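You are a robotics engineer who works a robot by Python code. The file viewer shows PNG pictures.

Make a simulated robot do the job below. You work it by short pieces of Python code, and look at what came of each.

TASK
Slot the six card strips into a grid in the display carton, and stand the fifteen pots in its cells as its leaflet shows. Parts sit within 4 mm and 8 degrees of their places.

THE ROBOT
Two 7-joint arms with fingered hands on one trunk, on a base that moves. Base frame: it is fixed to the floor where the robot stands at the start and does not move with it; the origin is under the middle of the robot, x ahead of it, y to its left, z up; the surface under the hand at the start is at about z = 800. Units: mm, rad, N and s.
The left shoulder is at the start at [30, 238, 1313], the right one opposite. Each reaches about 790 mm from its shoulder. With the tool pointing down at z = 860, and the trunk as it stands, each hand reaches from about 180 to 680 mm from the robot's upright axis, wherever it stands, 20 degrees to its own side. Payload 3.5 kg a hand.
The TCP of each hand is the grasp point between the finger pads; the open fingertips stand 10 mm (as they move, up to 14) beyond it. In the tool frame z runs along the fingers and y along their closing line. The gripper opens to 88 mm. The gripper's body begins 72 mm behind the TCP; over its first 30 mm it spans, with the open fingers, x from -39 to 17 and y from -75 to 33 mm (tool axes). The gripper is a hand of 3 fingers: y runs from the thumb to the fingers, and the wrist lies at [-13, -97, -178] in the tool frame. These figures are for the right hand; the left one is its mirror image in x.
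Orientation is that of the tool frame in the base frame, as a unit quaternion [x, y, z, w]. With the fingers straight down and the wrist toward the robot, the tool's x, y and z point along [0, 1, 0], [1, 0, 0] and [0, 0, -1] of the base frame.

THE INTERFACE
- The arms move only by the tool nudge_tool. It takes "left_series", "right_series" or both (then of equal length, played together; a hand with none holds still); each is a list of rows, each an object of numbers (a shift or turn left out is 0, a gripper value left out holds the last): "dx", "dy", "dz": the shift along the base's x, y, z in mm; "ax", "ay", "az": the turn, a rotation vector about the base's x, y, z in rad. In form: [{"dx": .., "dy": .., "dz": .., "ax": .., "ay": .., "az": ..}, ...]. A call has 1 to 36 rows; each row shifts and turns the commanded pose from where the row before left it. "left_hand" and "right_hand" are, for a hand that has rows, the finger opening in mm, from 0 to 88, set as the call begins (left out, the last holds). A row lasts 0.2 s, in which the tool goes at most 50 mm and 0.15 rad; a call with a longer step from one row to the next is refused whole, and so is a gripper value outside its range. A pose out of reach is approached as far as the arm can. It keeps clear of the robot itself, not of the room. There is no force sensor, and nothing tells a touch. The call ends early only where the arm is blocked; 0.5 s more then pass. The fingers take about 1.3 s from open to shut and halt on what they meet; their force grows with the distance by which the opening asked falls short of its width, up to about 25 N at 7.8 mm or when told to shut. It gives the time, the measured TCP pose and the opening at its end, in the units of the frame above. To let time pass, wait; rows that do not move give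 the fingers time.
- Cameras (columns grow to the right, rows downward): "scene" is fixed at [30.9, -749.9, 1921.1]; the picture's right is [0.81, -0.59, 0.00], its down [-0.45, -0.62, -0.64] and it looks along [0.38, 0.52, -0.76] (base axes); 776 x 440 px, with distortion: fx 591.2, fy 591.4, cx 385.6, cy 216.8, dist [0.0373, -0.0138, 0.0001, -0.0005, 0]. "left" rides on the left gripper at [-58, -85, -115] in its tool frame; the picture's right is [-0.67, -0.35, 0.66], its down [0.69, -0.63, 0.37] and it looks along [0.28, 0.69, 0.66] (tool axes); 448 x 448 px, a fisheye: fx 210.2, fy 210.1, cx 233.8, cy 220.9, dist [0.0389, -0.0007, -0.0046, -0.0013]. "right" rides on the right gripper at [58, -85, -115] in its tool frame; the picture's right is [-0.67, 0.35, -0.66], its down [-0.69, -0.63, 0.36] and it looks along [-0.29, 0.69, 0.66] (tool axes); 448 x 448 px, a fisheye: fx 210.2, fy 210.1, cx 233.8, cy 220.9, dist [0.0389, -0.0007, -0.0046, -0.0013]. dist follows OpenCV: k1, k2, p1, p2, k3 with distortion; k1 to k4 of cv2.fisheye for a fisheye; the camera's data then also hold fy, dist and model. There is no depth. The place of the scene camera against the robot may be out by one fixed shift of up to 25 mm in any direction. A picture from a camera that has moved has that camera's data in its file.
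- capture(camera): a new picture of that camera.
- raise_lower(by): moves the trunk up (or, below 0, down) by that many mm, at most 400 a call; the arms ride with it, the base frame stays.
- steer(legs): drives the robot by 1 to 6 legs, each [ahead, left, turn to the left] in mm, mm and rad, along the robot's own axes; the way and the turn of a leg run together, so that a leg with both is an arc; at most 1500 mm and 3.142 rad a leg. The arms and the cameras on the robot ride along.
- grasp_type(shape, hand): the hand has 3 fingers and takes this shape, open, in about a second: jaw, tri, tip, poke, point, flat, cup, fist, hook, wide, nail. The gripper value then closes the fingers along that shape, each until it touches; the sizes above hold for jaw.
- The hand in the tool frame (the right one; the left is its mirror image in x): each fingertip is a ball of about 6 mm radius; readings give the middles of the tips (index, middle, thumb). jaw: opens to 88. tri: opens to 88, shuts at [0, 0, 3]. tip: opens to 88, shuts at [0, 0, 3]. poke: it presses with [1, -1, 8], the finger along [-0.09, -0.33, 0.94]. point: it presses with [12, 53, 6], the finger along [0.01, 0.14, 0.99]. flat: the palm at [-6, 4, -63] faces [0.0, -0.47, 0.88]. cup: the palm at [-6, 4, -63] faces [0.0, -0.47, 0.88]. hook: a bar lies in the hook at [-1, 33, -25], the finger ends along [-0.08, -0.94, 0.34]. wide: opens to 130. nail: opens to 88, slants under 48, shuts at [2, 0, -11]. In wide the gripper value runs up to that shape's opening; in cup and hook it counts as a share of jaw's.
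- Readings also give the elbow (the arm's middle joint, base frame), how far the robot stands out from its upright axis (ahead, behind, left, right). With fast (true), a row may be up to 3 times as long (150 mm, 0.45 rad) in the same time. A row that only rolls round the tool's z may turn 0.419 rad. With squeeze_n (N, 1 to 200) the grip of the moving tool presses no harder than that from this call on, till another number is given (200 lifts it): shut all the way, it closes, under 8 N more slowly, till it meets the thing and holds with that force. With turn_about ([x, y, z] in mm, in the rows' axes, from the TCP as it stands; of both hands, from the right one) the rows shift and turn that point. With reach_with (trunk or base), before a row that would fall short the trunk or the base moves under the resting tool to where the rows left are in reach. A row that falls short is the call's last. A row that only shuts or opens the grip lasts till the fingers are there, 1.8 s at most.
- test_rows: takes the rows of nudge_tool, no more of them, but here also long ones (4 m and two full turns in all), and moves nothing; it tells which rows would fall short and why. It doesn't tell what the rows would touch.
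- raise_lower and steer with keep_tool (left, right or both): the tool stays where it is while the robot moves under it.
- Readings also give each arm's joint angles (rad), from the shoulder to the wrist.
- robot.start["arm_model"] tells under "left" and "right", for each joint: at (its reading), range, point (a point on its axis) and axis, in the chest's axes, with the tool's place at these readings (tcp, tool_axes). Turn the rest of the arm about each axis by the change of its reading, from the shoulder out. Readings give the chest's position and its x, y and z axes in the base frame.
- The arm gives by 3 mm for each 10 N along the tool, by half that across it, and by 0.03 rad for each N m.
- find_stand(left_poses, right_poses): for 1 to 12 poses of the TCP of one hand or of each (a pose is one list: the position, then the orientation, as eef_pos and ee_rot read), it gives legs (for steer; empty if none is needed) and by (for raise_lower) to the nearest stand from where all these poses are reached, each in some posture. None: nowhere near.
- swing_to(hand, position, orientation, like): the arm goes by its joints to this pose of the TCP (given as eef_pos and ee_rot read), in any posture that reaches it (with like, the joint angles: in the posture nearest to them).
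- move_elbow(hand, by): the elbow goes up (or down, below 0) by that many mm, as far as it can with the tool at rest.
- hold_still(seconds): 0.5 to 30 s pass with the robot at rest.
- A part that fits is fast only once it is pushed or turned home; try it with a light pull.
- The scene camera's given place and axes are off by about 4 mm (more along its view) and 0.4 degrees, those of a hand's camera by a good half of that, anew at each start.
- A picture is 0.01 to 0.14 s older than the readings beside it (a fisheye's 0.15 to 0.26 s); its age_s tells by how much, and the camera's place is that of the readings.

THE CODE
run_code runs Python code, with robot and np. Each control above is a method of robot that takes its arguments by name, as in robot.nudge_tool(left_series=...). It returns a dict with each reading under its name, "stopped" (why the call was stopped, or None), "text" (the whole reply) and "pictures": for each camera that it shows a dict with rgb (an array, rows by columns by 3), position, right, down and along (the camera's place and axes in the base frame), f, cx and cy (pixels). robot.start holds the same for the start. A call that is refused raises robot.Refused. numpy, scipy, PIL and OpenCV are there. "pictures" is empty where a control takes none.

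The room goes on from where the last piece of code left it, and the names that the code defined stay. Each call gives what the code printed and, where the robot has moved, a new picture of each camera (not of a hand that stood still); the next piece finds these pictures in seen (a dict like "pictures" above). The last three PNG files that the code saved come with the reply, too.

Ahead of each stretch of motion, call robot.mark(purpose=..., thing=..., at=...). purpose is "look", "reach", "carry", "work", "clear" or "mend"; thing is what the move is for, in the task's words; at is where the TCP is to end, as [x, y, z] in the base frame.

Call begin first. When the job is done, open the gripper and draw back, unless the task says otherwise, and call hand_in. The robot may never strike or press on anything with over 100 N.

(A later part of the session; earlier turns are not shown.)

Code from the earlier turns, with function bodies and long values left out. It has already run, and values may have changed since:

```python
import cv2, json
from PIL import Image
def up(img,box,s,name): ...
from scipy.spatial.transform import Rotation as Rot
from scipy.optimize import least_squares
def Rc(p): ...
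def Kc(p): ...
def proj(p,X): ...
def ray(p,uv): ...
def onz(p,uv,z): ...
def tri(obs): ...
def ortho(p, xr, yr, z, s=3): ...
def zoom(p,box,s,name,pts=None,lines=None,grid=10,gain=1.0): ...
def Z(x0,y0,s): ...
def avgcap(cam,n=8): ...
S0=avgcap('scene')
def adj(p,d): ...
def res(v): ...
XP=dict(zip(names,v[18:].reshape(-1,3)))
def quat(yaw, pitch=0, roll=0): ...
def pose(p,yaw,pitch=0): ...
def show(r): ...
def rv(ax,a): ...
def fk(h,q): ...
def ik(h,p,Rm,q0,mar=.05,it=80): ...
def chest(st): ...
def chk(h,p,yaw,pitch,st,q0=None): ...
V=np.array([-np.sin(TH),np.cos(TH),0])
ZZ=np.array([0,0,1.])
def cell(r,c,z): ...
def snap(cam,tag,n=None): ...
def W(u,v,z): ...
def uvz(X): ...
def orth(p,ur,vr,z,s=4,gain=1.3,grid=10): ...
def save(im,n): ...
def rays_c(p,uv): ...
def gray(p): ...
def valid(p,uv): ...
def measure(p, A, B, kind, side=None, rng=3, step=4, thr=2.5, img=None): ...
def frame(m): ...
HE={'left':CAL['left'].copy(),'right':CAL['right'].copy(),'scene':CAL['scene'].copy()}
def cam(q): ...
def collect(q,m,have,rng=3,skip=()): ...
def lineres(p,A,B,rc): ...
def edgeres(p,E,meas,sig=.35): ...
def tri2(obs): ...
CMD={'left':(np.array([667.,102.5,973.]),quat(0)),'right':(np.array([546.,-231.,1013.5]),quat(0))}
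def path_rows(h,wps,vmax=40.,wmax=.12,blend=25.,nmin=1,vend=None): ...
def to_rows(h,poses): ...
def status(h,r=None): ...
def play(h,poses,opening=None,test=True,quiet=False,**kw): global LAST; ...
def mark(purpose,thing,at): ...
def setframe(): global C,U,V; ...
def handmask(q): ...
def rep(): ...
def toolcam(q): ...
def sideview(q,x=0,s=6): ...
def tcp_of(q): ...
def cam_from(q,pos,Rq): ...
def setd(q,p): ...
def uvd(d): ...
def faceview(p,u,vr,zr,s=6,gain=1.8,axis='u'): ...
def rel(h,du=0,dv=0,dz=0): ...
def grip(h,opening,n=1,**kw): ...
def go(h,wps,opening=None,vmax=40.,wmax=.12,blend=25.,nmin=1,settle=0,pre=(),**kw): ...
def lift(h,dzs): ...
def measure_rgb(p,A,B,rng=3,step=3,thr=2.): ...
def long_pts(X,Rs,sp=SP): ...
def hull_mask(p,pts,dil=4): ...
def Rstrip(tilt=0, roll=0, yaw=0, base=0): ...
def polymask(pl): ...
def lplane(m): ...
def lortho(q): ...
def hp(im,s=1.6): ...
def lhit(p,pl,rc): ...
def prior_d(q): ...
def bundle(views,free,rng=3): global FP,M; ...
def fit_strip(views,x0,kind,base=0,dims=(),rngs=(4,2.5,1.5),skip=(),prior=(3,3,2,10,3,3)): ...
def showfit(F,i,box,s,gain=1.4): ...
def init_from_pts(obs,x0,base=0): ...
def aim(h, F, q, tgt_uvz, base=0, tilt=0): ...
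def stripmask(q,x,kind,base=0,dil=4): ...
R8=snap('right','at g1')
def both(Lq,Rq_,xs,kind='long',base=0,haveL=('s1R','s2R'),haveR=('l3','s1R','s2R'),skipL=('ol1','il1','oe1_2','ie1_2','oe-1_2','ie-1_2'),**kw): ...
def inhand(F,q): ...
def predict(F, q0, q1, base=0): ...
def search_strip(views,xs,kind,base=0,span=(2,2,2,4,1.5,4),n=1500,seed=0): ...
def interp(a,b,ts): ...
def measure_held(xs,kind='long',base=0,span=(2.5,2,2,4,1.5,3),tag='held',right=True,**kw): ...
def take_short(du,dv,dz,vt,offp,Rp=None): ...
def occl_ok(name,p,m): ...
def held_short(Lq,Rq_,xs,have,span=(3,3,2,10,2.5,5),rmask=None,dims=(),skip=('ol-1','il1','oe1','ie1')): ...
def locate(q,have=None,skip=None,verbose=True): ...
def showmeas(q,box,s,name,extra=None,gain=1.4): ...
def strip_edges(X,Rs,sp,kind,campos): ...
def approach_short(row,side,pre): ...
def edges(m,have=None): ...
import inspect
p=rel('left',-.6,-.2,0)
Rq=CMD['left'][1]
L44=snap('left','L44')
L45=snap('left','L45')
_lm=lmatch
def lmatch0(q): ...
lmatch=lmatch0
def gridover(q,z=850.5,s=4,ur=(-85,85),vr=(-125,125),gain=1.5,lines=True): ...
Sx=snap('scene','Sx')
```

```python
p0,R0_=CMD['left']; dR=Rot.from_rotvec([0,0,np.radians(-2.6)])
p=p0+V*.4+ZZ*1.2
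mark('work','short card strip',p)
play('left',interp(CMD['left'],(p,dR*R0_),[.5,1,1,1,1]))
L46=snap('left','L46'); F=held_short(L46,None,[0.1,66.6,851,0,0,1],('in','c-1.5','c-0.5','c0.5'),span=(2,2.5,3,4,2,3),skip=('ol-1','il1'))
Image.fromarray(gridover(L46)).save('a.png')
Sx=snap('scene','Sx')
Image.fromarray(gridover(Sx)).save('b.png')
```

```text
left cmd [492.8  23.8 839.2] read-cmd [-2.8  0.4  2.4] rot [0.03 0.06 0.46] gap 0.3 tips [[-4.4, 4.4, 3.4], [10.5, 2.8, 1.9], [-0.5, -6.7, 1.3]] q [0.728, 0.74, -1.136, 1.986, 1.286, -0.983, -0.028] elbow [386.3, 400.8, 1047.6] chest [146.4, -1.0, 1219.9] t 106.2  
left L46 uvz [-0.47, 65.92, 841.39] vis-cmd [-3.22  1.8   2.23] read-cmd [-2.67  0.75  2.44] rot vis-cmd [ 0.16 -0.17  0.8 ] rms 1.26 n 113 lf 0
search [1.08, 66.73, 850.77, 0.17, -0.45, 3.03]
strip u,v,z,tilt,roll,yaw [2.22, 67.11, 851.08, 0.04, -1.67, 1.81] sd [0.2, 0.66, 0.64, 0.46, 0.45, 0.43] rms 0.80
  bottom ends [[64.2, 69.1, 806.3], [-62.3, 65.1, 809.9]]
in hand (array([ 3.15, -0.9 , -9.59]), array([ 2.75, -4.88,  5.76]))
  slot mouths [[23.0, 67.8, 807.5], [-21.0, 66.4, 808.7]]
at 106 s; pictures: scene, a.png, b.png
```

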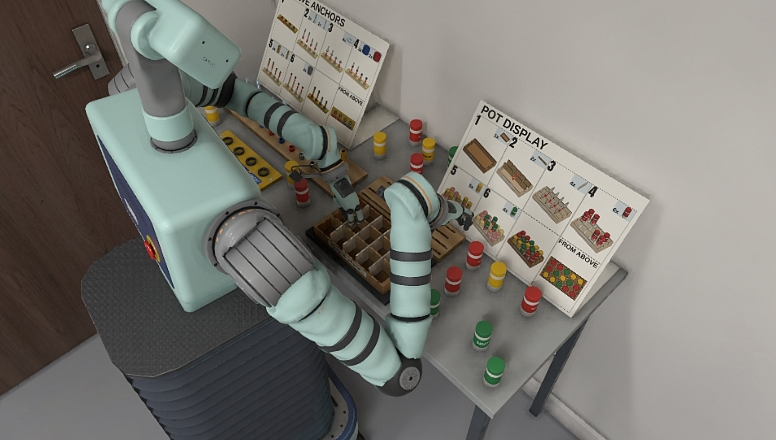

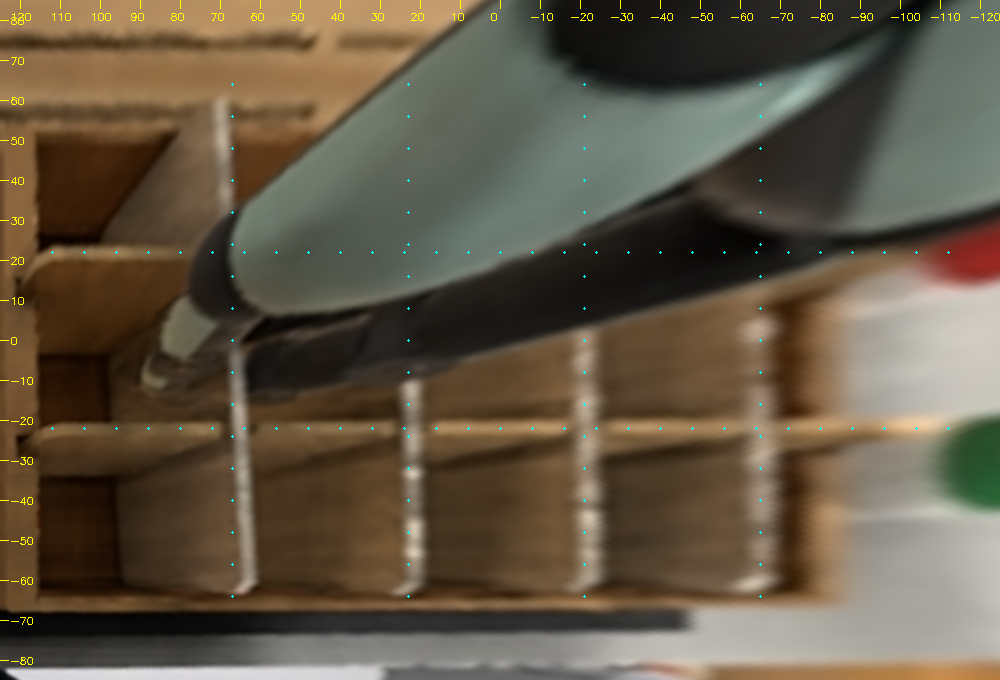

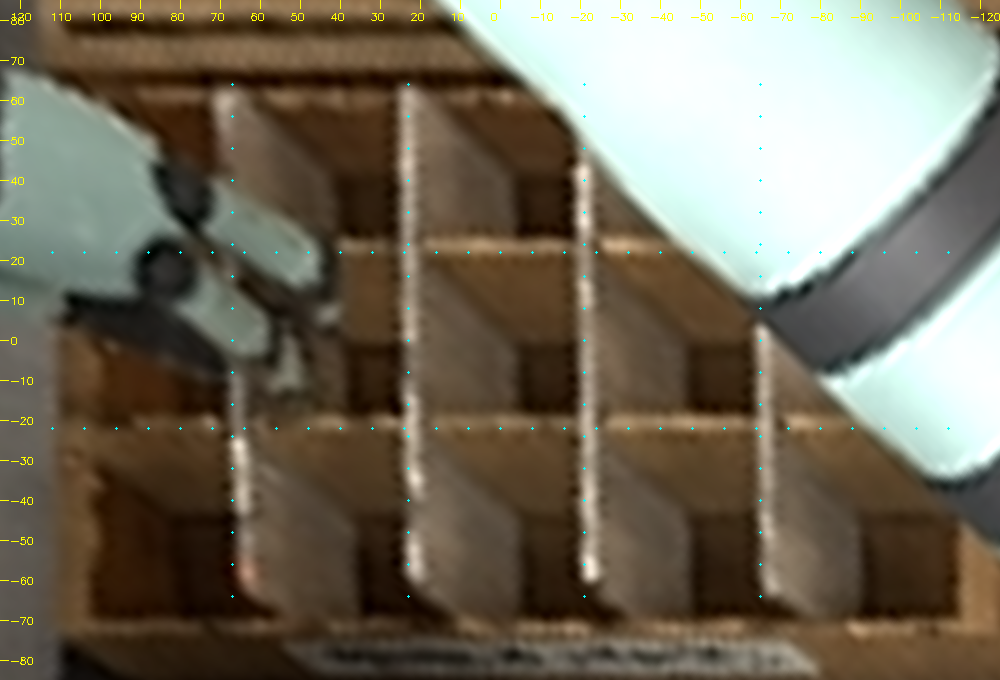

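```python
R9=snap('right','R9',10); R9['cmd']=CMD['right']
print(R8.get('d'),R8['position'],R9['position'],R9['tcp'],R9['tips'])
R9['d']=R8['d'].copy()
print(XP)
pts=np.array([np.r_[v[:2],870.5] for v in XP.values()])
zoom(cam(R9),(0,0,448,448),3,'a.png',pts=pts,grid=20,gain=1.2)
zoom(cam(Sx),(400,200,580,410),6,'b.png',pts=pts,grid=20,gain=1.1)
zoom(cam(Sx),(180,80,480,230),5,'c.png',pts=pts,grid=20,gain=1.1)
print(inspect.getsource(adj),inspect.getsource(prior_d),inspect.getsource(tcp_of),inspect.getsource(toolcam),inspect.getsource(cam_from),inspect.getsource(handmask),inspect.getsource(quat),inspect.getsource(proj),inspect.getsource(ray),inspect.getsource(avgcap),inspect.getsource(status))
print(HE)
```

```text
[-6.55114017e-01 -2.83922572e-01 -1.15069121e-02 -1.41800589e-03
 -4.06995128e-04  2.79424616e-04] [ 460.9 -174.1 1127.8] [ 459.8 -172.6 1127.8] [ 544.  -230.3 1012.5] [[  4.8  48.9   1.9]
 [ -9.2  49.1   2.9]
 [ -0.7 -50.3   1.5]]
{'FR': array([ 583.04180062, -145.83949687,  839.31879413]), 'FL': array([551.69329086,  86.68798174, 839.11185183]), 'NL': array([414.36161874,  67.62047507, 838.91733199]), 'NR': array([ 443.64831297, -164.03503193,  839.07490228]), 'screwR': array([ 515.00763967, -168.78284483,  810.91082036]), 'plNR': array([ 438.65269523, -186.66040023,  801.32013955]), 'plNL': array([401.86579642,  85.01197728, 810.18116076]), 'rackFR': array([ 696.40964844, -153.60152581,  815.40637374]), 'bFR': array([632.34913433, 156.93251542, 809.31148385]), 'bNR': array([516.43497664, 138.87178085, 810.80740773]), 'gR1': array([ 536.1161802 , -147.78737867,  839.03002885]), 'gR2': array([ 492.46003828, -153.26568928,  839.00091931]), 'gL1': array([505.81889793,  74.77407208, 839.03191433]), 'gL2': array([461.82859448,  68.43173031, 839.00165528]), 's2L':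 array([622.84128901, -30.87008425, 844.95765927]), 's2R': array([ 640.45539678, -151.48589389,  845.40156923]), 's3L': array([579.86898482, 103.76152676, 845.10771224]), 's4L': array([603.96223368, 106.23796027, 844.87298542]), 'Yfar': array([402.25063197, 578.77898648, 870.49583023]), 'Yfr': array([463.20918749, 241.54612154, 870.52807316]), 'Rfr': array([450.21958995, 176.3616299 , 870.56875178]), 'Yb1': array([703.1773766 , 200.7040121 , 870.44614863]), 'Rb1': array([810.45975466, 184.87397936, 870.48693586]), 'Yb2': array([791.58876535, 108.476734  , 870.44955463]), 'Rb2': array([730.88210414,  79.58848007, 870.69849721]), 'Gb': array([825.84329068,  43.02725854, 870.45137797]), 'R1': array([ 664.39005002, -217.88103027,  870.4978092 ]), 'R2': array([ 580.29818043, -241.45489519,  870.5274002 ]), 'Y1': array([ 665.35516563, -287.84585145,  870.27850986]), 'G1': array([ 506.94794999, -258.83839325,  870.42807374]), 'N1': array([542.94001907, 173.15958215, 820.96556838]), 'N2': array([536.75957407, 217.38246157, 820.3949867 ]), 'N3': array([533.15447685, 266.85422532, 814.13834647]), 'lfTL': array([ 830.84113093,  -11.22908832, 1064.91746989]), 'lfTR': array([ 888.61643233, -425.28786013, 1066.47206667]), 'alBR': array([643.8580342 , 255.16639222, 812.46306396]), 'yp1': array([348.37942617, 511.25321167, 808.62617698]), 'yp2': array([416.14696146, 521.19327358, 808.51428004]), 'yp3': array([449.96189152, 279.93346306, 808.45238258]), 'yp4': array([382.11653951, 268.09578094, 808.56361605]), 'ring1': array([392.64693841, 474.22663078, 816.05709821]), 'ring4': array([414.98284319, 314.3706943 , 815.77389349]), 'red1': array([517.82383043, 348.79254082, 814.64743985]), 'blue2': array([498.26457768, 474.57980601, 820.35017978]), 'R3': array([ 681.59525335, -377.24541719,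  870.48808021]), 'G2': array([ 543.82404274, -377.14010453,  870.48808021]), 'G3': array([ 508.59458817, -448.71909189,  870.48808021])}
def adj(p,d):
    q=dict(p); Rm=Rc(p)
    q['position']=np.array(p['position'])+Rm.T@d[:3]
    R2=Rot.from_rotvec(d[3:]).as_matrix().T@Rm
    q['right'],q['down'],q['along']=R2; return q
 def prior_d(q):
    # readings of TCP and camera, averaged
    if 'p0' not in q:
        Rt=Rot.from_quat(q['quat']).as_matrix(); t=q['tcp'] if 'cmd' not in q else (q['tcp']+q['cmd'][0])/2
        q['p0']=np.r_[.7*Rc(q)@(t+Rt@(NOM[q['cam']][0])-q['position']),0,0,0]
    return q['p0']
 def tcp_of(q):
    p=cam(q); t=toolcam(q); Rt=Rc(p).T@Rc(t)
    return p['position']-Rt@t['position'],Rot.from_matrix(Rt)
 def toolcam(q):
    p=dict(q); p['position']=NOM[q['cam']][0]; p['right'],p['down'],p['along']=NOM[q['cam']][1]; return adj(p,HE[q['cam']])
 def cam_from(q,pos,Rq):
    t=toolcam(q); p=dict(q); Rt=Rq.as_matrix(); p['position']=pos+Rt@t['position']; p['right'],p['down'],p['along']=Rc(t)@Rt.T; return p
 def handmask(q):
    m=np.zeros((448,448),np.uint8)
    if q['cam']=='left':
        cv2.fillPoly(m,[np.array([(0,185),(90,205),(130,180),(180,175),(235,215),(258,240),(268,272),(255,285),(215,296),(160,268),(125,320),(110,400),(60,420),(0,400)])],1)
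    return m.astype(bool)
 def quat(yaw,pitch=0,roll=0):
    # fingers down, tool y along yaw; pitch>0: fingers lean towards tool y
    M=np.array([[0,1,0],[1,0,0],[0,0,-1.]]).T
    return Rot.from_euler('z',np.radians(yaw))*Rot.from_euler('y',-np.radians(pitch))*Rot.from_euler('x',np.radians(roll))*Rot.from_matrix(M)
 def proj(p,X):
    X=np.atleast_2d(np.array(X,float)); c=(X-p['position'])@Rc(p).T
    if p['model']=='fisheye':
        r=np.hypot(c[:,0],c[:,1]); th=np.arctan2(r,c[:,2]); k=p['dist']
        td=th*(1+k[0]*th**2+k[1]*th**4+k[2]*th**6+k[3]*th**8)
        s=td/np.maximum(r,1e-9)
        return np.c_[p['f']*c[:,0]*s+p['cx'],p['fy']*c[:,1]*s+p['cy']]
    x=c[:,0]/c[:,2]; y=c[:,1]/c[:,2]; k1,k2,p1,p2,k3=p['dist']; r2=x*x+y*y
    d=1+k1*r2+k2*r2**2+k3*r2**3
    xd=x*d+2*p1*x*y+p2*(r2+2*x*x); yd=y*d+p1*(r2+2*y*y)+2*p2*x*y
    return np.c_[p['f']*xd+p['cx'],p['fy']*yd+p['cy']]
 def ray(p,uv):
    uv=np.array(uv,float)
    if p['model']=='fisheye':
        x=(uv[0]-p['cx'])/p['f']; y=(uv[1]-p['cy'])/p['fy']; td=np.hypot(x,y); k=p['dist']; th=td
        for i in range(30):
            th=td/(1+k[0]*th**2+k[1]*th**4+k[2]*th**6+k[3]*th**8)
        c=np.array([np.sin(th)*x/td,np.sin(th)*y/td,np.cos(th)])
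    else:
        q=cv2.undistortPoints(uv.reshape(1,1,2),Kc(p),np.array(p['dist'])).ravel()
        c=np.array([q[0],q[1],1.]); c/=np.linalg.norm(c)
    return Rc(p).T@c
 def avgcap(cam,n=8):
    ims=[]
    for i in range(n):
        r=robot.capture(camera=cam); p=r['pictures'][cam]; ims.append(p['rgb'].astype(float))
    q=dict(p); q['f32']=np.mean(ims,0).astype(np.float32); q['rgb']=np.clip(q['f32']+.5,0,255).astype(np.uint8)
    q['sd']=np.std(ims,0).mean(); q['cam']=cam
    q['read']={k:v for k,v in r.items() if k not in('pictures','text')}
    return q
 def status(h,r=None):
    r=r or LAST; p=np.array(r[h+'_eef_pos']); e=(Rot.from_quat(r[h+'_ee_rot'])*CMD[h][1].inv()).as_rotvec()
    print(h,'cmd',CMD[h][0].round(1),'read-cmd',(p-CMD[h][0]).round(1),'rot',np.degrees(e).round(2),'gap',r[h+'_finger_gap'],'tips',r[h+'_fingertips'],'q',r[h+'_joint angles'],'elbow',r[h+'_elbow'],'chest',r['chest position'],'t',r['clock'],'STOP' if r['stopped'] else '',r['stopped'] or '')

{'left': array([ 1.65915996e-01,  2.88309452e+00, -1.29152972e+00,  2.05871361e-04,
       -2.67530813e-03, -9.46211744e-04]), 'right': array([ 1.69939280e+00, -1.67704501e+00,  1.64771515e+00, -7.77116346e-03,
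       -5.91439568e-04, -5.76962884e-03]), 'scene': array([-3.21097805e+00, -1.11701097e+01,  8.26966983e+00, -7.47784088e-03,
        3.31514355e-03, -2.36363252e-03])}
at 106 s; pictures: a.png, b.png, c.png
```

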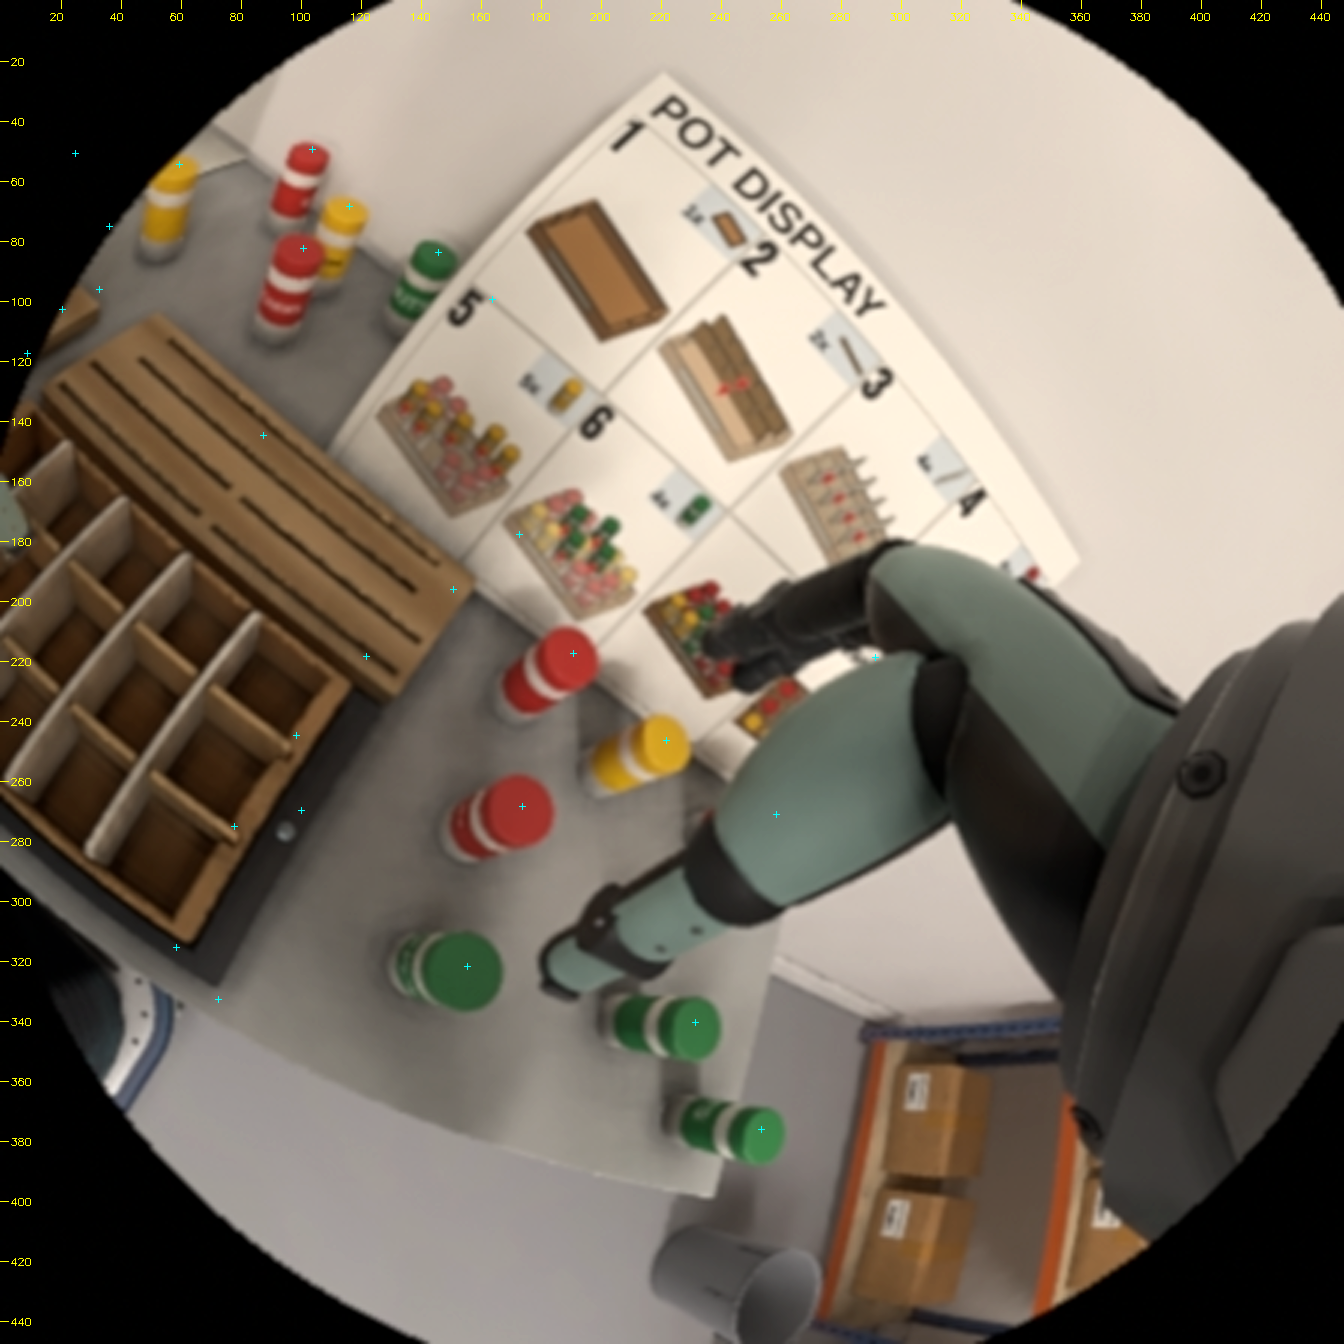

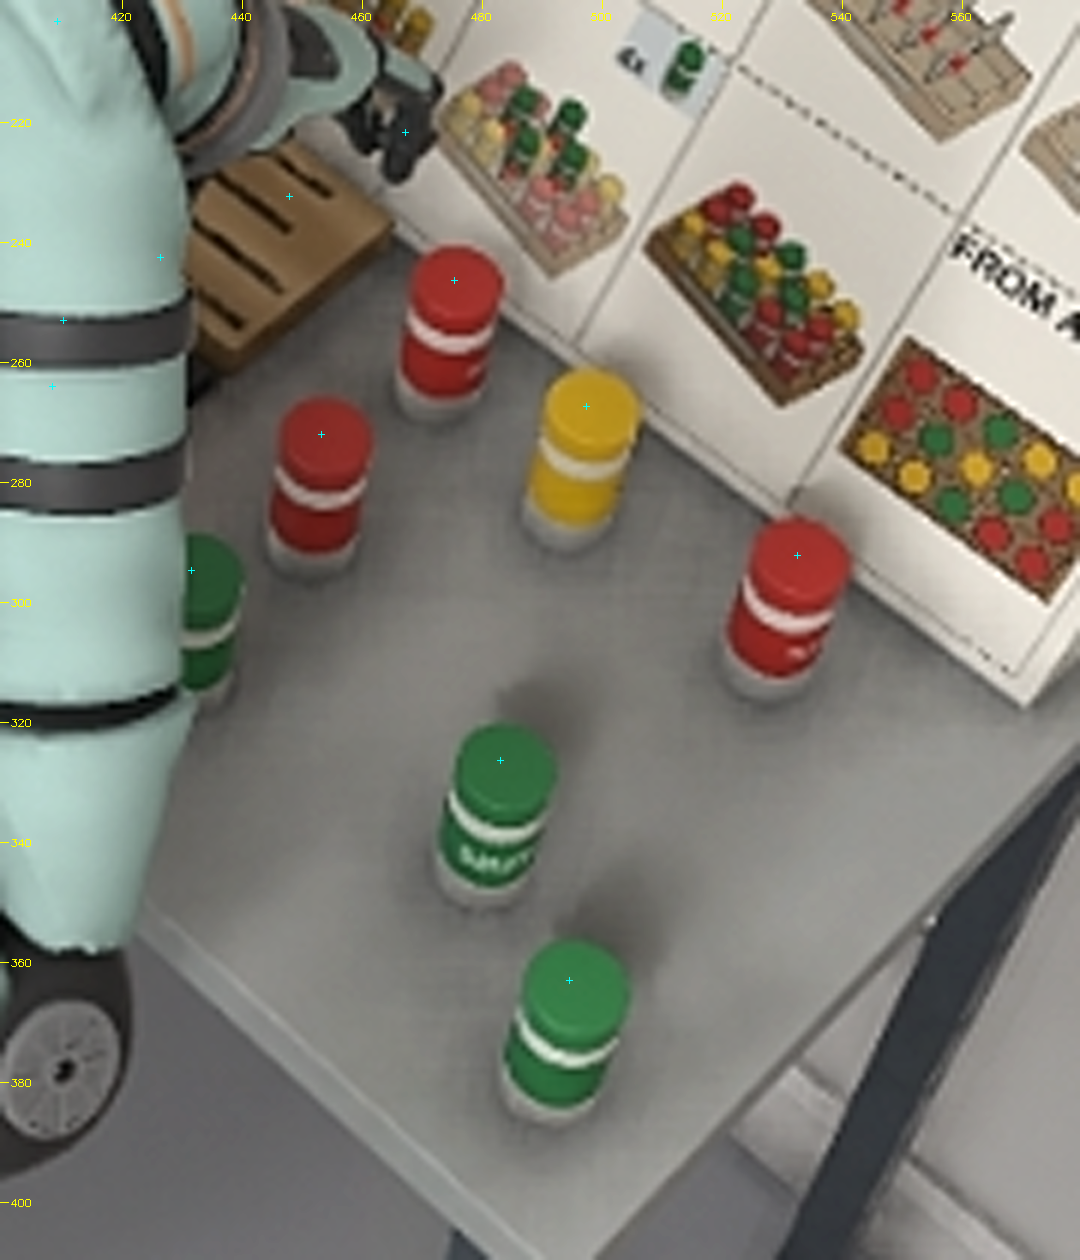

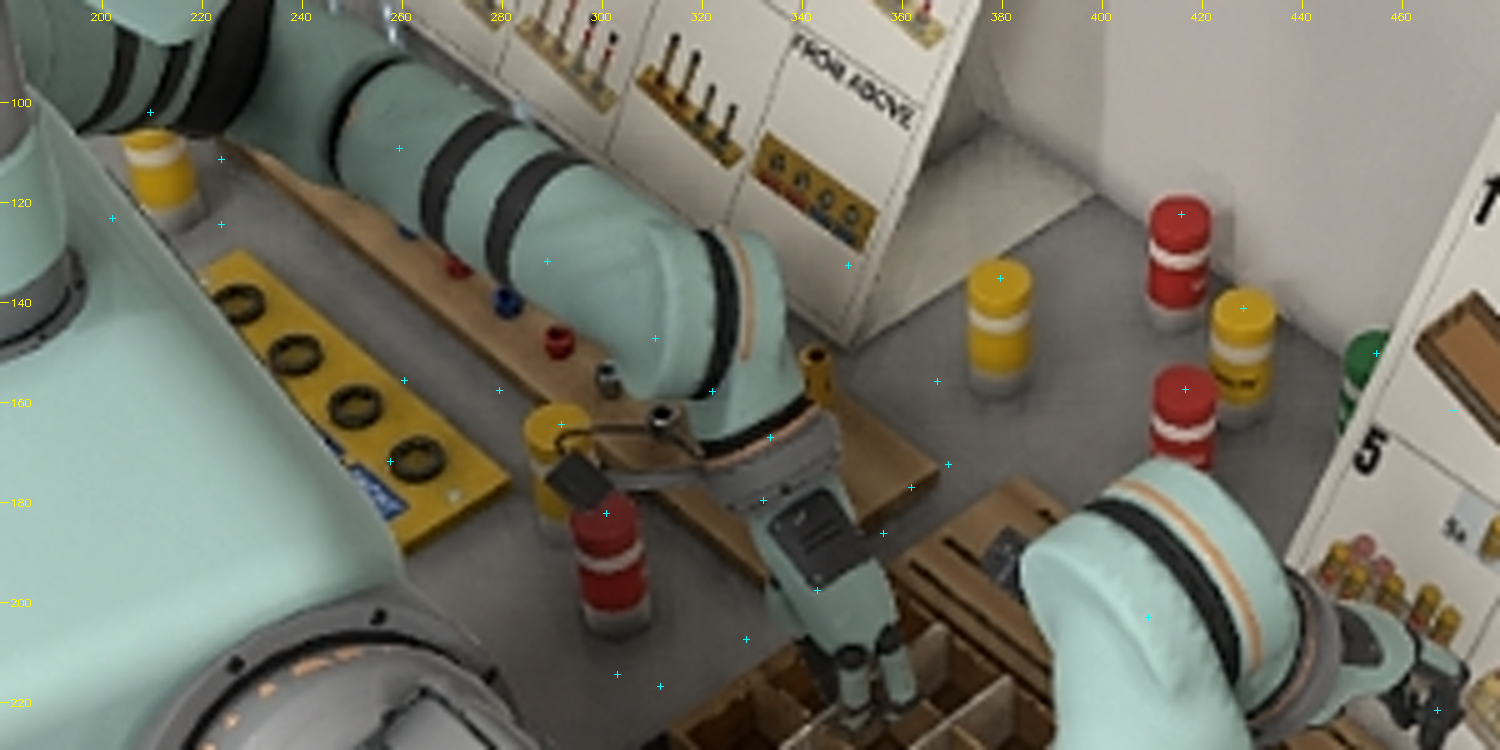

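```python
from scipy.ndimage import map_coordinates
PM=dict(rc=17.,hc=16.,rb=16.5,l1=27.,l2=57.,H=70.)
def hue_ok(c,col):
    R,G,B=c[...,0],c[...,1],c[...,2]
    if col=='R': return (R>2.2*G)&(R>2.2*B)&(R>28)
    if col=='Y': return (R>2.6*B)&(G>.6*R)&(G<.95*R)&(R>50)
    if col=='G': return (G>1.45*R)&(G>1.3*B)&(G>16)
def potsamples(p,X,ax,pm):
    d=p['position']-X; e1=d-ax*(d@ax); D=np.linalg.norm(e1); e1/=D
    a0=np.arccos(min(.999,pm['rc']/max(D,1e-6))) if D>pm['rc'] else 0
    S=[]
    for a in np.linspace(a0+.1,2*np.pi-a0-.1,17): S.append(('top',a,0))
    if a0>.5:
        for a in np.linspace(-a0*.75,a0*.75,7): S+= [('cb',a,0),('l1',a,0),('l2',a,0)]
        for s in(1,-1):
            for f in(.3,.7): S.append(('cs',s,f))
            for f in(.15,.32,.5,.68,.85): S.append(('ls',s,f))
    return S
def potpts(p,X,ax,pm,S,da=0.,dh=0.,dr=0.):
    d=p['position']-X; e1=d-ax*(d@ax); D=np.linalg.norm(e1); e1=e1/D; e2=np.cross(ax,e1); out=[]
    for k,a,f in S:
        if k=='top': r,h,an=pm['rc']-dr,0,a+da
        elif k=='cb': r,h,an=pm['rc'],pm['hc']-dr,a+da
        elif k=='l1': r,h,an=pm['rb'],pm['l1']+dr,a+da
        elif k=='l2': r,h,an=pm['rb'],pm['l2']-dr,a+da
        elif k=='cs': r,h,an=pm['rc']-dr,f*pm['hc']+dh,a*np.arccos(min(.999,pm['rc']/D))
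        elif k=='ls': r,h,an=pm['rb']-dr,pm['l1']+f*(pm['l2']-pm['l1'])+dh,a*np.arccos(min(.999,pm['rb']/D))
        out.append(X-ax*h+r*(np.cos(an)*e1+np.sin(an)*e2))
    return np.array(out)
def potmeas(q,p,X,ax,pm,col,rng=2.5,mask=None,kinds=None):
    S=potsamples(p,X,ax,pm)
    if kinds: S=[s for s in S if s[0] in kinds]
    u0=proj(p,potpts(p,X,ax,pm,S)); t=proj(p,potpts(p,X,ax,pm,S,da=.02,dh=.3))-u0; ins=proj(p,potpts(p,X,ax,pm,S,dr=.5))-u0
    n=np.c_[t[:,1],-t[:,0]]; n/=np.linalg.norm(n,axis=1)[:,None]; n*=-np.sign((n*ins).sum(1))[:,None]
    w=1.5 if q['cam']=='scene' else 2.2
    ts=np.arange(-rng-w,rng+w+.01,.25); Hh,Ww=q['f32'].shape[:2]; res=[]; k=int(round(w/.25))
    for s,u,nn in zip(S,u0,n):
        pp=u+ts[:,None]*nn
        if pp.min()<1 or pp[:,0].max()>Ww-2 or pp[:,1].max()>Hh-2: continue
        if mask is not None and mask[pp[:,1].round().astype(int),pp[:,0].round().astype(int)].any(): continue
        c=np.stack([map_coordinates(q['f32'][...,i],[pp[:,1],pp[:,0]],order=1) for i in range(3)],1)
        ch={'R':c[:,0]-c[:,1],'Y':(c[:,0]+c[:,1])/2-c[:,2],'G':c[:,1]-c[:,0]}[col]
        g=ch[:-2*k]-ch[2*k:]; g2=ch[k-2:-k-2]-ch[k+2:len(ch)-k+2]; sc=np.where(hue_ok(c[:-2*k],col)&~hue_ok(c[2*k:],col),g2,-1)
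        i=int(np.argmax(sc))
        if sc[i]<=0 or g[i]<10 or i==0 or i==len(g)-1: continue
        seg=ch[i:i+2*k+1]; fr=(seg-seg[-1])/(seg[0]-seg[-1]); off=(np.clip(fr,0,1).sum()-.5)*.25
        res.append((s,u+(ts[i]+off)*nn,nn))
    return res
def potres(p,X,ax,pm,ms):
    if not ms: return np.zeros(0)
    u=proj(p,potpts(p,X,ax,pm,[m[0] for m in ms])); return ((u-np.array([m[1] for m in ms]))*np.array([m[2] for m in ms])).sum(1)
def showpot(q,p,X,ax,pm,ms,s=8,pad=8,gain=1.3):
    S=potsamples(p,X,ax,pm); u=proj(p,potpts(p,X,ax,pm,S)); ub=proj(p,[X-ax*pm['H']]); al=np.r_[u,ub]
    x0,y0=np.maximum(al.min(0)-pad,0).astype(int); x1,y1=np.minimum(al.max(0)+pad,q['rgb'].shape[1::-1]).astype(int)
    c=zoom(q,(x0,y0,x1,y1),s,None,grid=0,gain=gain); T=lambda u:(int(round((u[0]-x0+.5)*s-.5)),int(round((u[1]-y0+.5)*s-.5)))
    for a in u: cv2.circle(c,T(a),2,(0,255,255),-1)
    for m in ms: cv2.circle(c,T(m[1]),2,(255,0,255),-1)
    d=p['position']-X; e1=d-ax*(d@ax); e1/=np.linalg.norm(e1); e2=np.cross(ax,e1)
    for a in proj(p,[X-ax*pm['H']+pm['rb']*(np.cos(t)*e1+np.sin(t)*e2) for t in np.linspace(-1.4,1.4,7)]): cv2.circle(c,T(a),2,(255,255,0),-1)
    return c
def tile(ims,name,w=1800):
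    rows=[];cur=[];cw=0
    for im in ims:
        if cw+im.shape[1]>w and cur: rows.append(cur);cur=[];cw=0
        cur.append(im);cw+=im.shape[1]+4
    rows.append(cur); Hs=[max(i.shape[0] for i in r) for r in rows]
    out=np.zeros((sum(Hs)+4*len(rows),max(sum(i.shape[1]+4 for i in r) for r in rows),3),np.uint8); y=0
    for r,hh in zip(rows,Hs):
        x=0
        for im in r: out[y:y+im.shape[0],x:x+im.shape[1]]=im; x+=im.shape[1]+4
        y+=hh+4
    Image.fromarray(out).save(name)
R9['d']=R8['d']+np.r_[Rc(R9)@(R8['position']-R9['position']),Rot.from_matrix(Rc(R9)@Rc(R8).T).as_rotvec()]
Sx=snap('scene','Sx',8)
names=['R1','R2','Y1','G1','G2','G3','R3','Rb2','Yb1','Rb1','Yb2','Gb']
POT={k:np.r_[XP[k][:2],868.] for k in names+['Rfr','Yfr','Yfar']}
views=[(Sx,cam(Sx)),(R9,cam(R9))]
keys=['rc','hc','rb','l1','l2']; zt=868.
for rng in (3,2.5,1.5,1.2):
    MS={(k,i):potmeas(q,p,POT[k],ZZ,PM,k[0],rng) for k in names for i,(q,p) in enumerate(views) if not(k=='R3' and i==1)}
    def f(x):
        pm=dict(PM); pm.update(zip(keys,x[:5]))
        return np.concatenate([potres(views[i][1],np.r_[x[6+2*names.index(k):8+2*names.index(k)],x[5]],ZZ,pm,ms) for (k,i),ms in MS.items()])
    s=least_squares(f,np.r_[[PM[k] for k in keys],zt,np.concatenate([POT[k][:2] for k in names])],loss='soft_l1',f_scale=.3)
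    PM.update(zip(keys,s.x[:5])); zt=s.x[5]
    for j,k in enumerate(names): POT[k]=np.r_[s.x[6+2*j:8+2*j],zt]
    print({k:round(v,2) for k,v in PM.items()},zt,np.sqrt(np.mean(s.fun**2)),len(s.fun))
PM['H']=zt-800
for k in names: print(k,POT[k].round(1),(POT[k]-XP[k]).round(1),[len(MS.get((k,i),[])) for i in (0,1)])
tile([showpot(*views[i],POT[k],ZZ,PM,ms,s=7) for (k,i),ms in MS.items()],'a.png')
```

```text
{'rc': np.float64(15.9), 'hc': np.float64(9.57), 'rb': np.float64(15.46), 'l1': np.float64(23.15), 'l2': np.float64(51.09), 'H': 70.0} 870.6994939879409 0.49082927187375075 881
{'rc': np.float64(16.01), 'hc': np.float64(9.94), 'rb': np.float64(15.51), 'l1': np.float64(23.61), 'l2': np.float64(51.65), 'H': 70.0} 871.0039675973828 0.47463018012879254 957
{'rc': np.float64(16.01), 'hc': np.float64(10.01), 'rb': np.float64(15.76), 'l1': np.float64(23.39), 'l2': np.float64(51.32), 'H': 70.0} 871.0842983434886 0.37882493940691314 933
{'rc': np.float64(16.03), 'hc': np.float64(9.93), 'rb': np.float64(15.8), 'l1': np.float64(23.28), 'l2': np.float64(51.21), 'H': 70.0} 871.0440993777136 0.3626617005308126 919
R1 [ 664.2 -219.6  871. ] [-0.2 -1.7  0.5] [44, 44]
R2 [ 580.3 -243.8  871. ] [ 0.  -2.4  0.5] [44, 39]
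Y1 [ 665.9 -290.4  871. ] [ 0.5 -2.6  0.8] [44, 42]
G1 [ 506.3 -261.5  871. ] [-0.6 -2.6  0.6] [25, 32]
G2 [ 542.2 -380.7  871. ] [-1.6 -3.5  0.6] [44, 43]
G3 [ 507.4 -452.9  871. ] [-1.2 -4.2  0.6] [44, 41]
R3 [ 681.7 -379.2  871. ] [ 0.1 -1.9  0.6] [44, 0]
Rb2 [730.5  78.3 871. ] [-0.4 -1.3  0.3] [39, 44]
Yb1 [700.7 197.7 871. ] [-2.4 -3.   0.6] [46, 38]
Rb1 [807.6 181.8 871. ] [-2.9 -3.   0.6] [47, 40]
Yb2 [790.  105.3 871. ] [-1.6 -3.2  0.6] [45, 37]
Gb [824.   39.7 871. ] [-1.9 -3.3  0.6] [15, 38]
at 106 s; pictures: a.png
```

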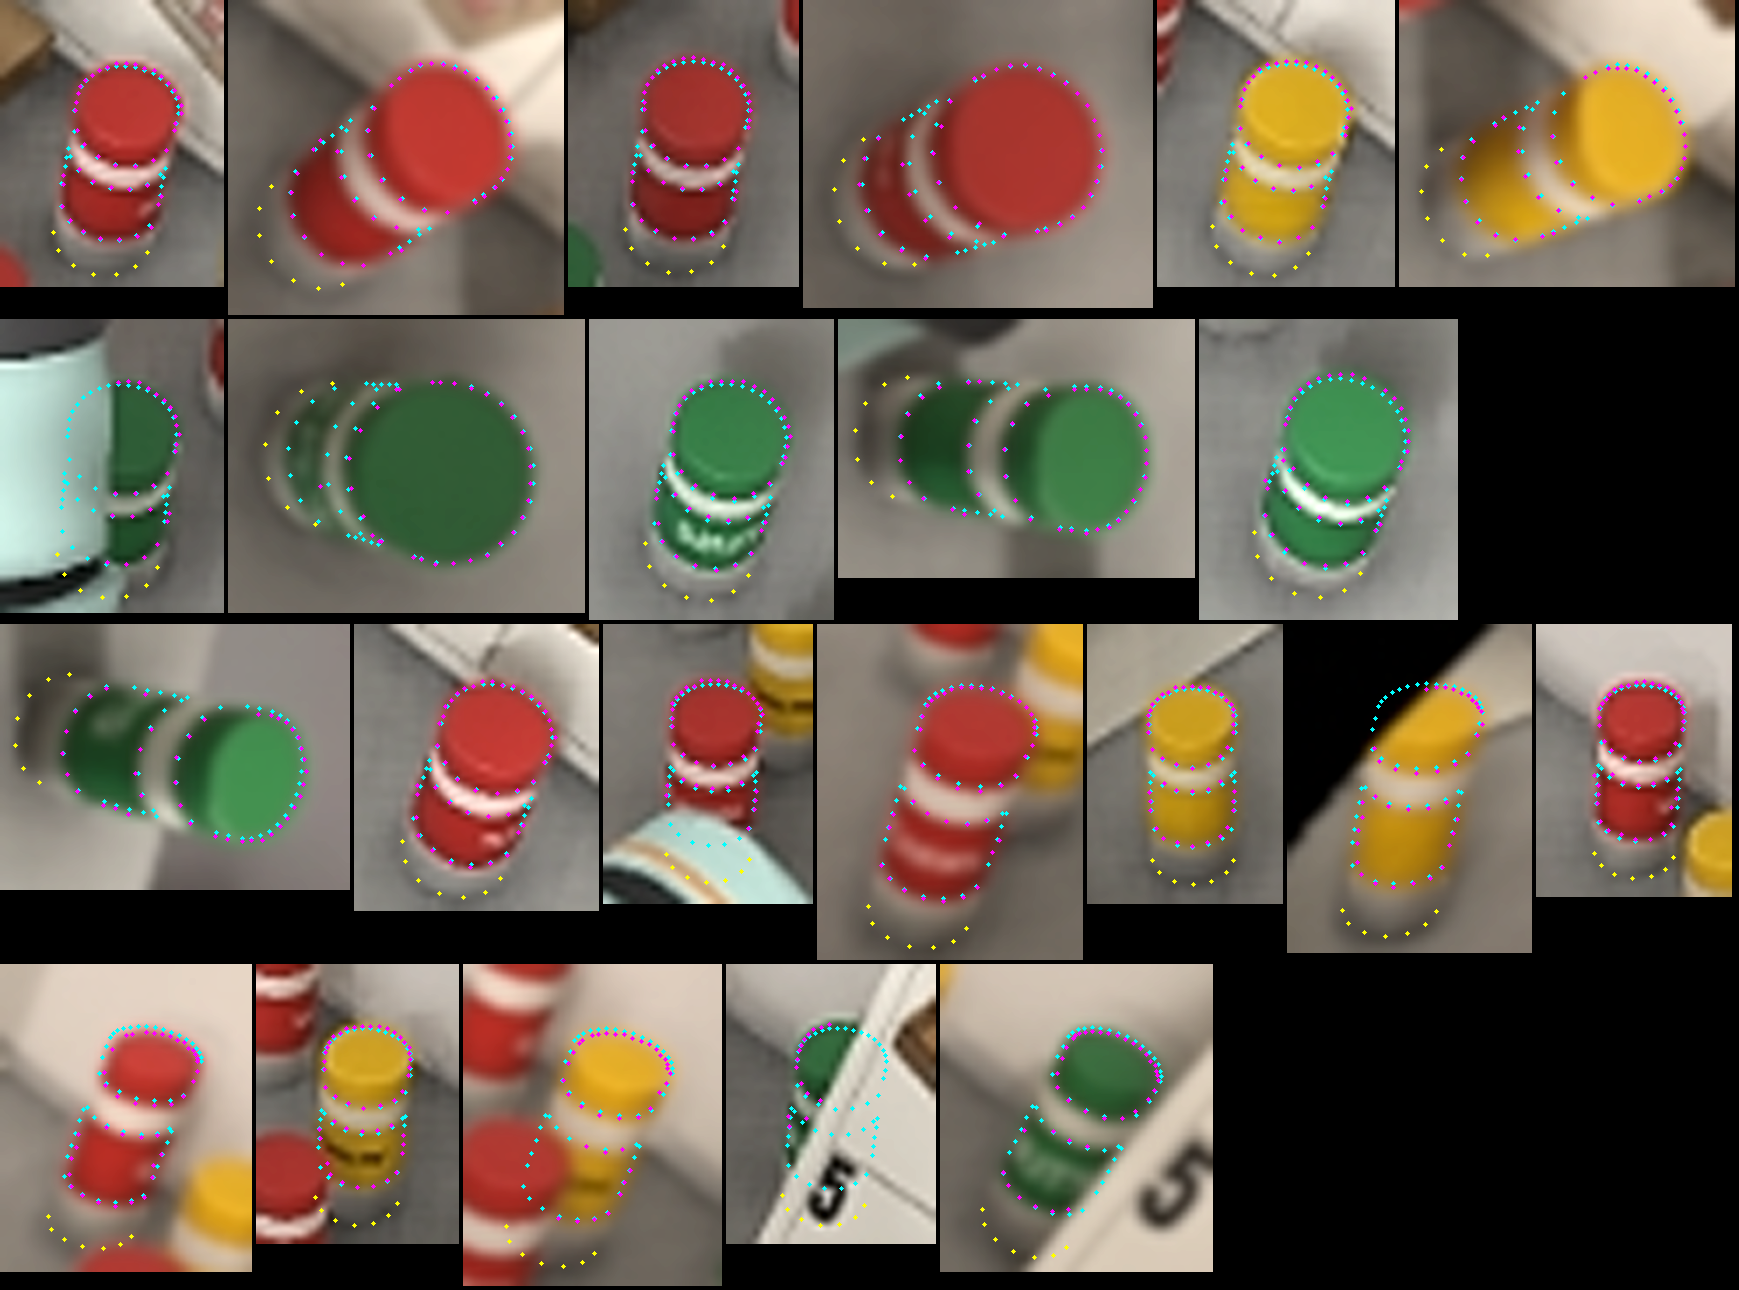

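```python
def fitpot(views,X0,col,pm=None,fixz=True,tilt=False,ax0=ZZ,rngs=(3,2,1.3),masks=None,kinds=None,zsd=1.0):
    pm=pm or PM; x=np.r_[X0,0,0]; e1=np.cross(ax0,[0,1,0]); e1/=np.linalg.norm(e1); e2=np.cross(ax0,e1)
    def axf(x): a=ax0+e1*x[3]+e2*x[4]; return a/np.linalg.norm(a)
    for rng in rngs:
        MS=[potmeas(q,p,x[:3],axf(x),pm,col,rng,None if masks is None else masks[i],kinds) for i,(q,p) in enumerate(views)]
        f=lambda y:np.r_[np.concatenate([potres(p,y[:3],axf(y),pm,ms) for (q,p),ms in zip(views,MS)])/.4,(y[2]-X0[2])/(.05 if fixz else zsd),y[3:]/(.15 if tilt else 1e-4),(y[:2]-X0[:2])/15]
        s=least_squares(f,x,loss='soft_l1',x_scale='jac'); x=s.x
    sd=np.sqrt(np.diag(np.linalg.pinv(s.jac.T@s.jac)))
    return dict(X=x[:3],ax=axf(x),MS=MS,views=views,rms=.4*np.sqrt(np.mean(s.fun**2)),n=[len(m) for m in MS],sd=sd)
def potims(f,s=7,gain=1.3): return [showpot(q,p,f['X'],f['ax'],PM,ms,s=s,gain=gain) for (q,p),ms in zip(f['views'],f['MS'])]
if 'f32' not in S0: S0['f32']=S0['rgb'].astype(np.float32)
S0['cam']='scene'; ims=[]
for k in ('Rfr','Yfr','Yfar','G1','Rb2','Gb'):
    X0=POT[k].copy(); X0[2]=871
    for q in (S0,Sx):
        f=fitpot([(q,cam(q))],X0,k[0]); print(k,f['X'].round(1),f['n'],round(f['rms'],2)); ims+=potims(f)
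tile(ims,'a.png')
CELL=lambda u,v:W(u,v+.7,0)[:2]
def reachok(h,poses):
    t=robot.test_rows(**{h+'_series':to_rows(h,poses)})['text']; return 'every row is in reach' in t,t
for k,yaws in (('Rb2',(-37,-20)),('Rb1',(-10,0,10)),('Yb1',(-20,0)),('Yb2',(-37,-20)),('Gb',(-37,-25))):
    for yaw in yaws:
        for pit in (0,4,8,12,16):
            Rq=quat(yaw,pit); X=POT[k]
            ok,t=reachok('left',[(rel('left',dz=90),CMD['left'][1]),(np.r_[X[:2],930],Rq),(np.r_[X[:2],862],Rq)])
            if ok: break
        print(k,yaw,pit,ok)
print(t)
```

```text
Rfr [447.7 174.6 871. ] [24] 0.13
Rfr [447.6 174.2 871. ] [37] 0.17
Yfr [460.4 240.7 871. ] [43] 0.22
Yfr [460.2 240.8 871. ] [32] 0.22
Yfar [398.1 577.  871. ] [47] 0.18
Yfar [398.2 577.1 871. ] [24] 0.19
G1 [ 506.8 -261.2  871. ] [44] 0.15
G1 [ 507.  -261.4  871. ] [26] 0.2
Rb2 [731.   79.2 871. ] [45] 0.18
Rb2 [731.2  79.3 871. ] [39] 0.18
Gb [826.2  41.5 871. ] [18] 0.21
Gb [826.3  41.7 871. ] [18] 0.19
Rb2 -37 0 True
Rb2 -20 0 True
Rb1 -10 0 True
Rb1 0 0 True
Rb1 10 0 True
Yb1 -20 0 True
Yb1 0 0 True
Yb2 -37 0 True
Yb2 -20 0 True
Gb -37 0 True
Gb -25 0 True
every row is in reach
left fingertips at the last pose, as now bent (base frame): [[824.0, 35.0, 860.0], [829.0, 50.0, 862.0], [815.0, 44.0, 862.0]]
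at 106 s; pictures: scene, a.png
```

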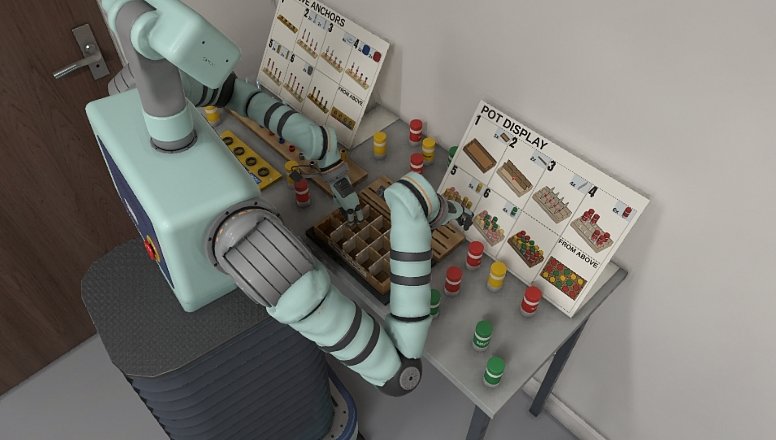

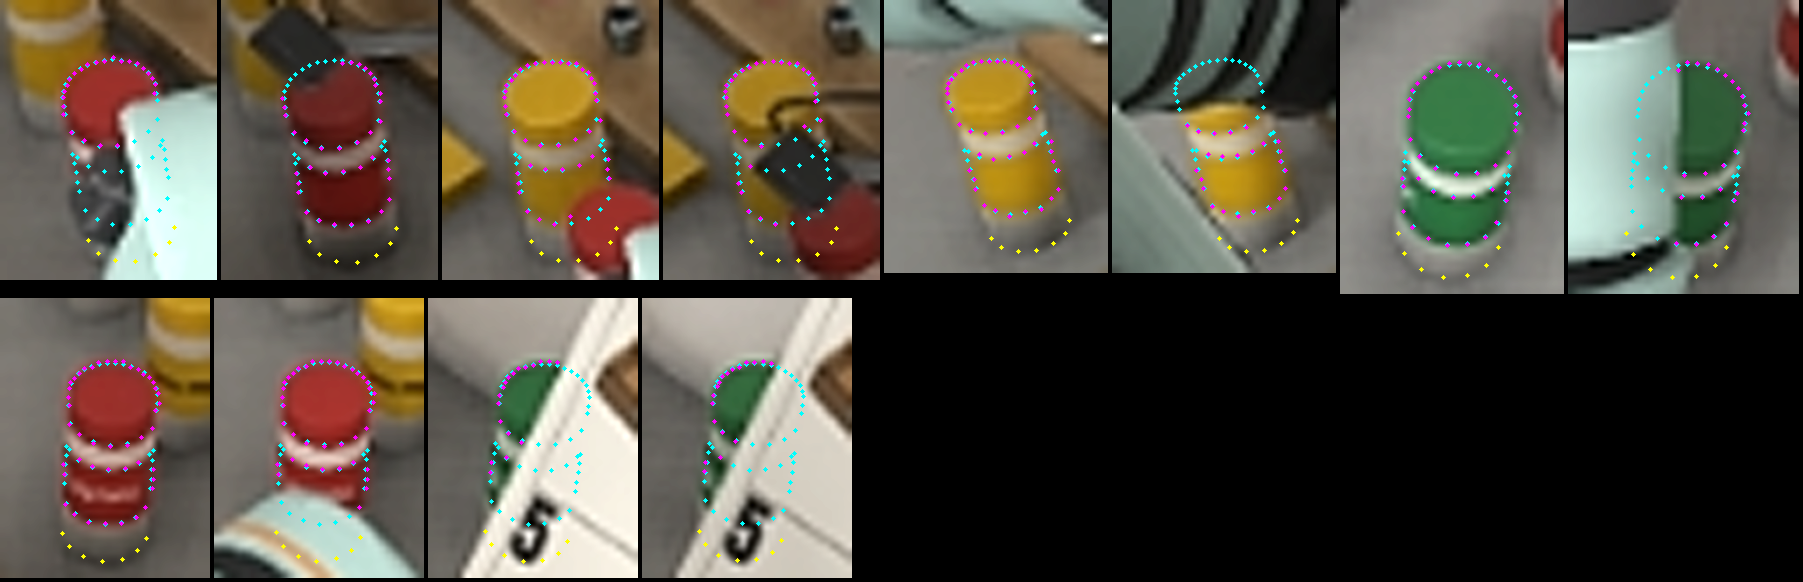

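```python
POT['Rfr']=np.array([447.6,174.4,871.]); POT['Yfr']=np.array([460.3,240.7,871.]); POT['Yfar']=np.array([398.2,577.,871.]); PM['H']=70.
POT['G1']=np.array([506.7,-261.3,871.]); POT['Rb2']=np.array([731.,79.,871.]); POT['Gb']=np.array([825.5,41.,871.])
OFF={'left':np.array([-2.2,1.5,1.]),'right':np.array([-.5,-.5,-1.])}
XG={'left':1.0,'right':-1.0}   # pot axis in the tool's x
def over(h,X,Rq,z): 
    p=np.r_[X[:2],z]-Rq.apply([XG[h],0,0])-OFF[h]; return p
Rq=quat(-37); p=over('left',POT['Rfr'],Rq,898)
mark('clear','short card strip',rel('left',dz=60))
pre=lift('left',[1,2,12,32])
play('left',pre,opening=50,quiet=True) if False else None
mark('reach','red pot',np.r_[POT['Rfr'][:2],866])
go('left',[(rel('left',dv=10,dz=72),CMD['left'][1]),(p+ZZ*14,Rq),(p,Rq)],opening=50,pre=pre,settle=3,wmax=.14)
L47=snap('left','L47')
def toolview(q): return (q,toolcam(q))
def nomcam(q):
    q.setdefault('cmd',CMD[q['cam']]); return adj(q,HE[q['cam']]+prior_d(q))
f=fitpot([(L47,nomcam(L47))],POT['Rfr'],'R',fixz=False,zsd=2,rngs=(6,4,2,1.5)); print(f['X'],f['n'],f['rms'],f['sd'])
tile(potims(f,6),'a.png')
```

```text
left hand would fall short: row 12 (row 12: joint 4 at its end (1 is at the shoulder); short by 8.0 mm and 0.052 rad; another posture of the arm reaches the last pose; with reach_with the robot looks for a place from which the rows are in reach)
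left fingertips at the last pose, as now bent (base frame): [[448.0, 168.0, 895.0], [455.0, 181.0, 897.0], [441.0, 178.0, 897.0]]
Traceback (most recent call last):
  File "code78", line 12, in <module>
    go('left',[(rel('left',dv=10,dz=72),CMD['left'][1]),(p+ZZ*14,Rq),(p,Rq)],opening=50,pre=pre,settle=3,wmax=.14)
    ~~^^^^^^^^^^^^^^^^^^^^^^^^^^^^^^^^^^^^^^^^^^^^^^^^^^^^^^^^^^^^^^^^^^^^^^^^^^^^^^^^^^^^^^^^^^^^^^^^^^^^^^^^^^^^
  File "code19", line 7, in go
    return play(h,ps+[ps[-1]]*settle,opening,**kw)
  File "code14", line 31, in play
    if 'every row is in reach' not in t: print(t); raise RuntimeError('out of reach')
                                                   ^^^^^^^^^^^^^^^^^^^^^^^^^^^^^^^^^^
RuntimeError: out of reach
at 106 s; pictures: scene
```

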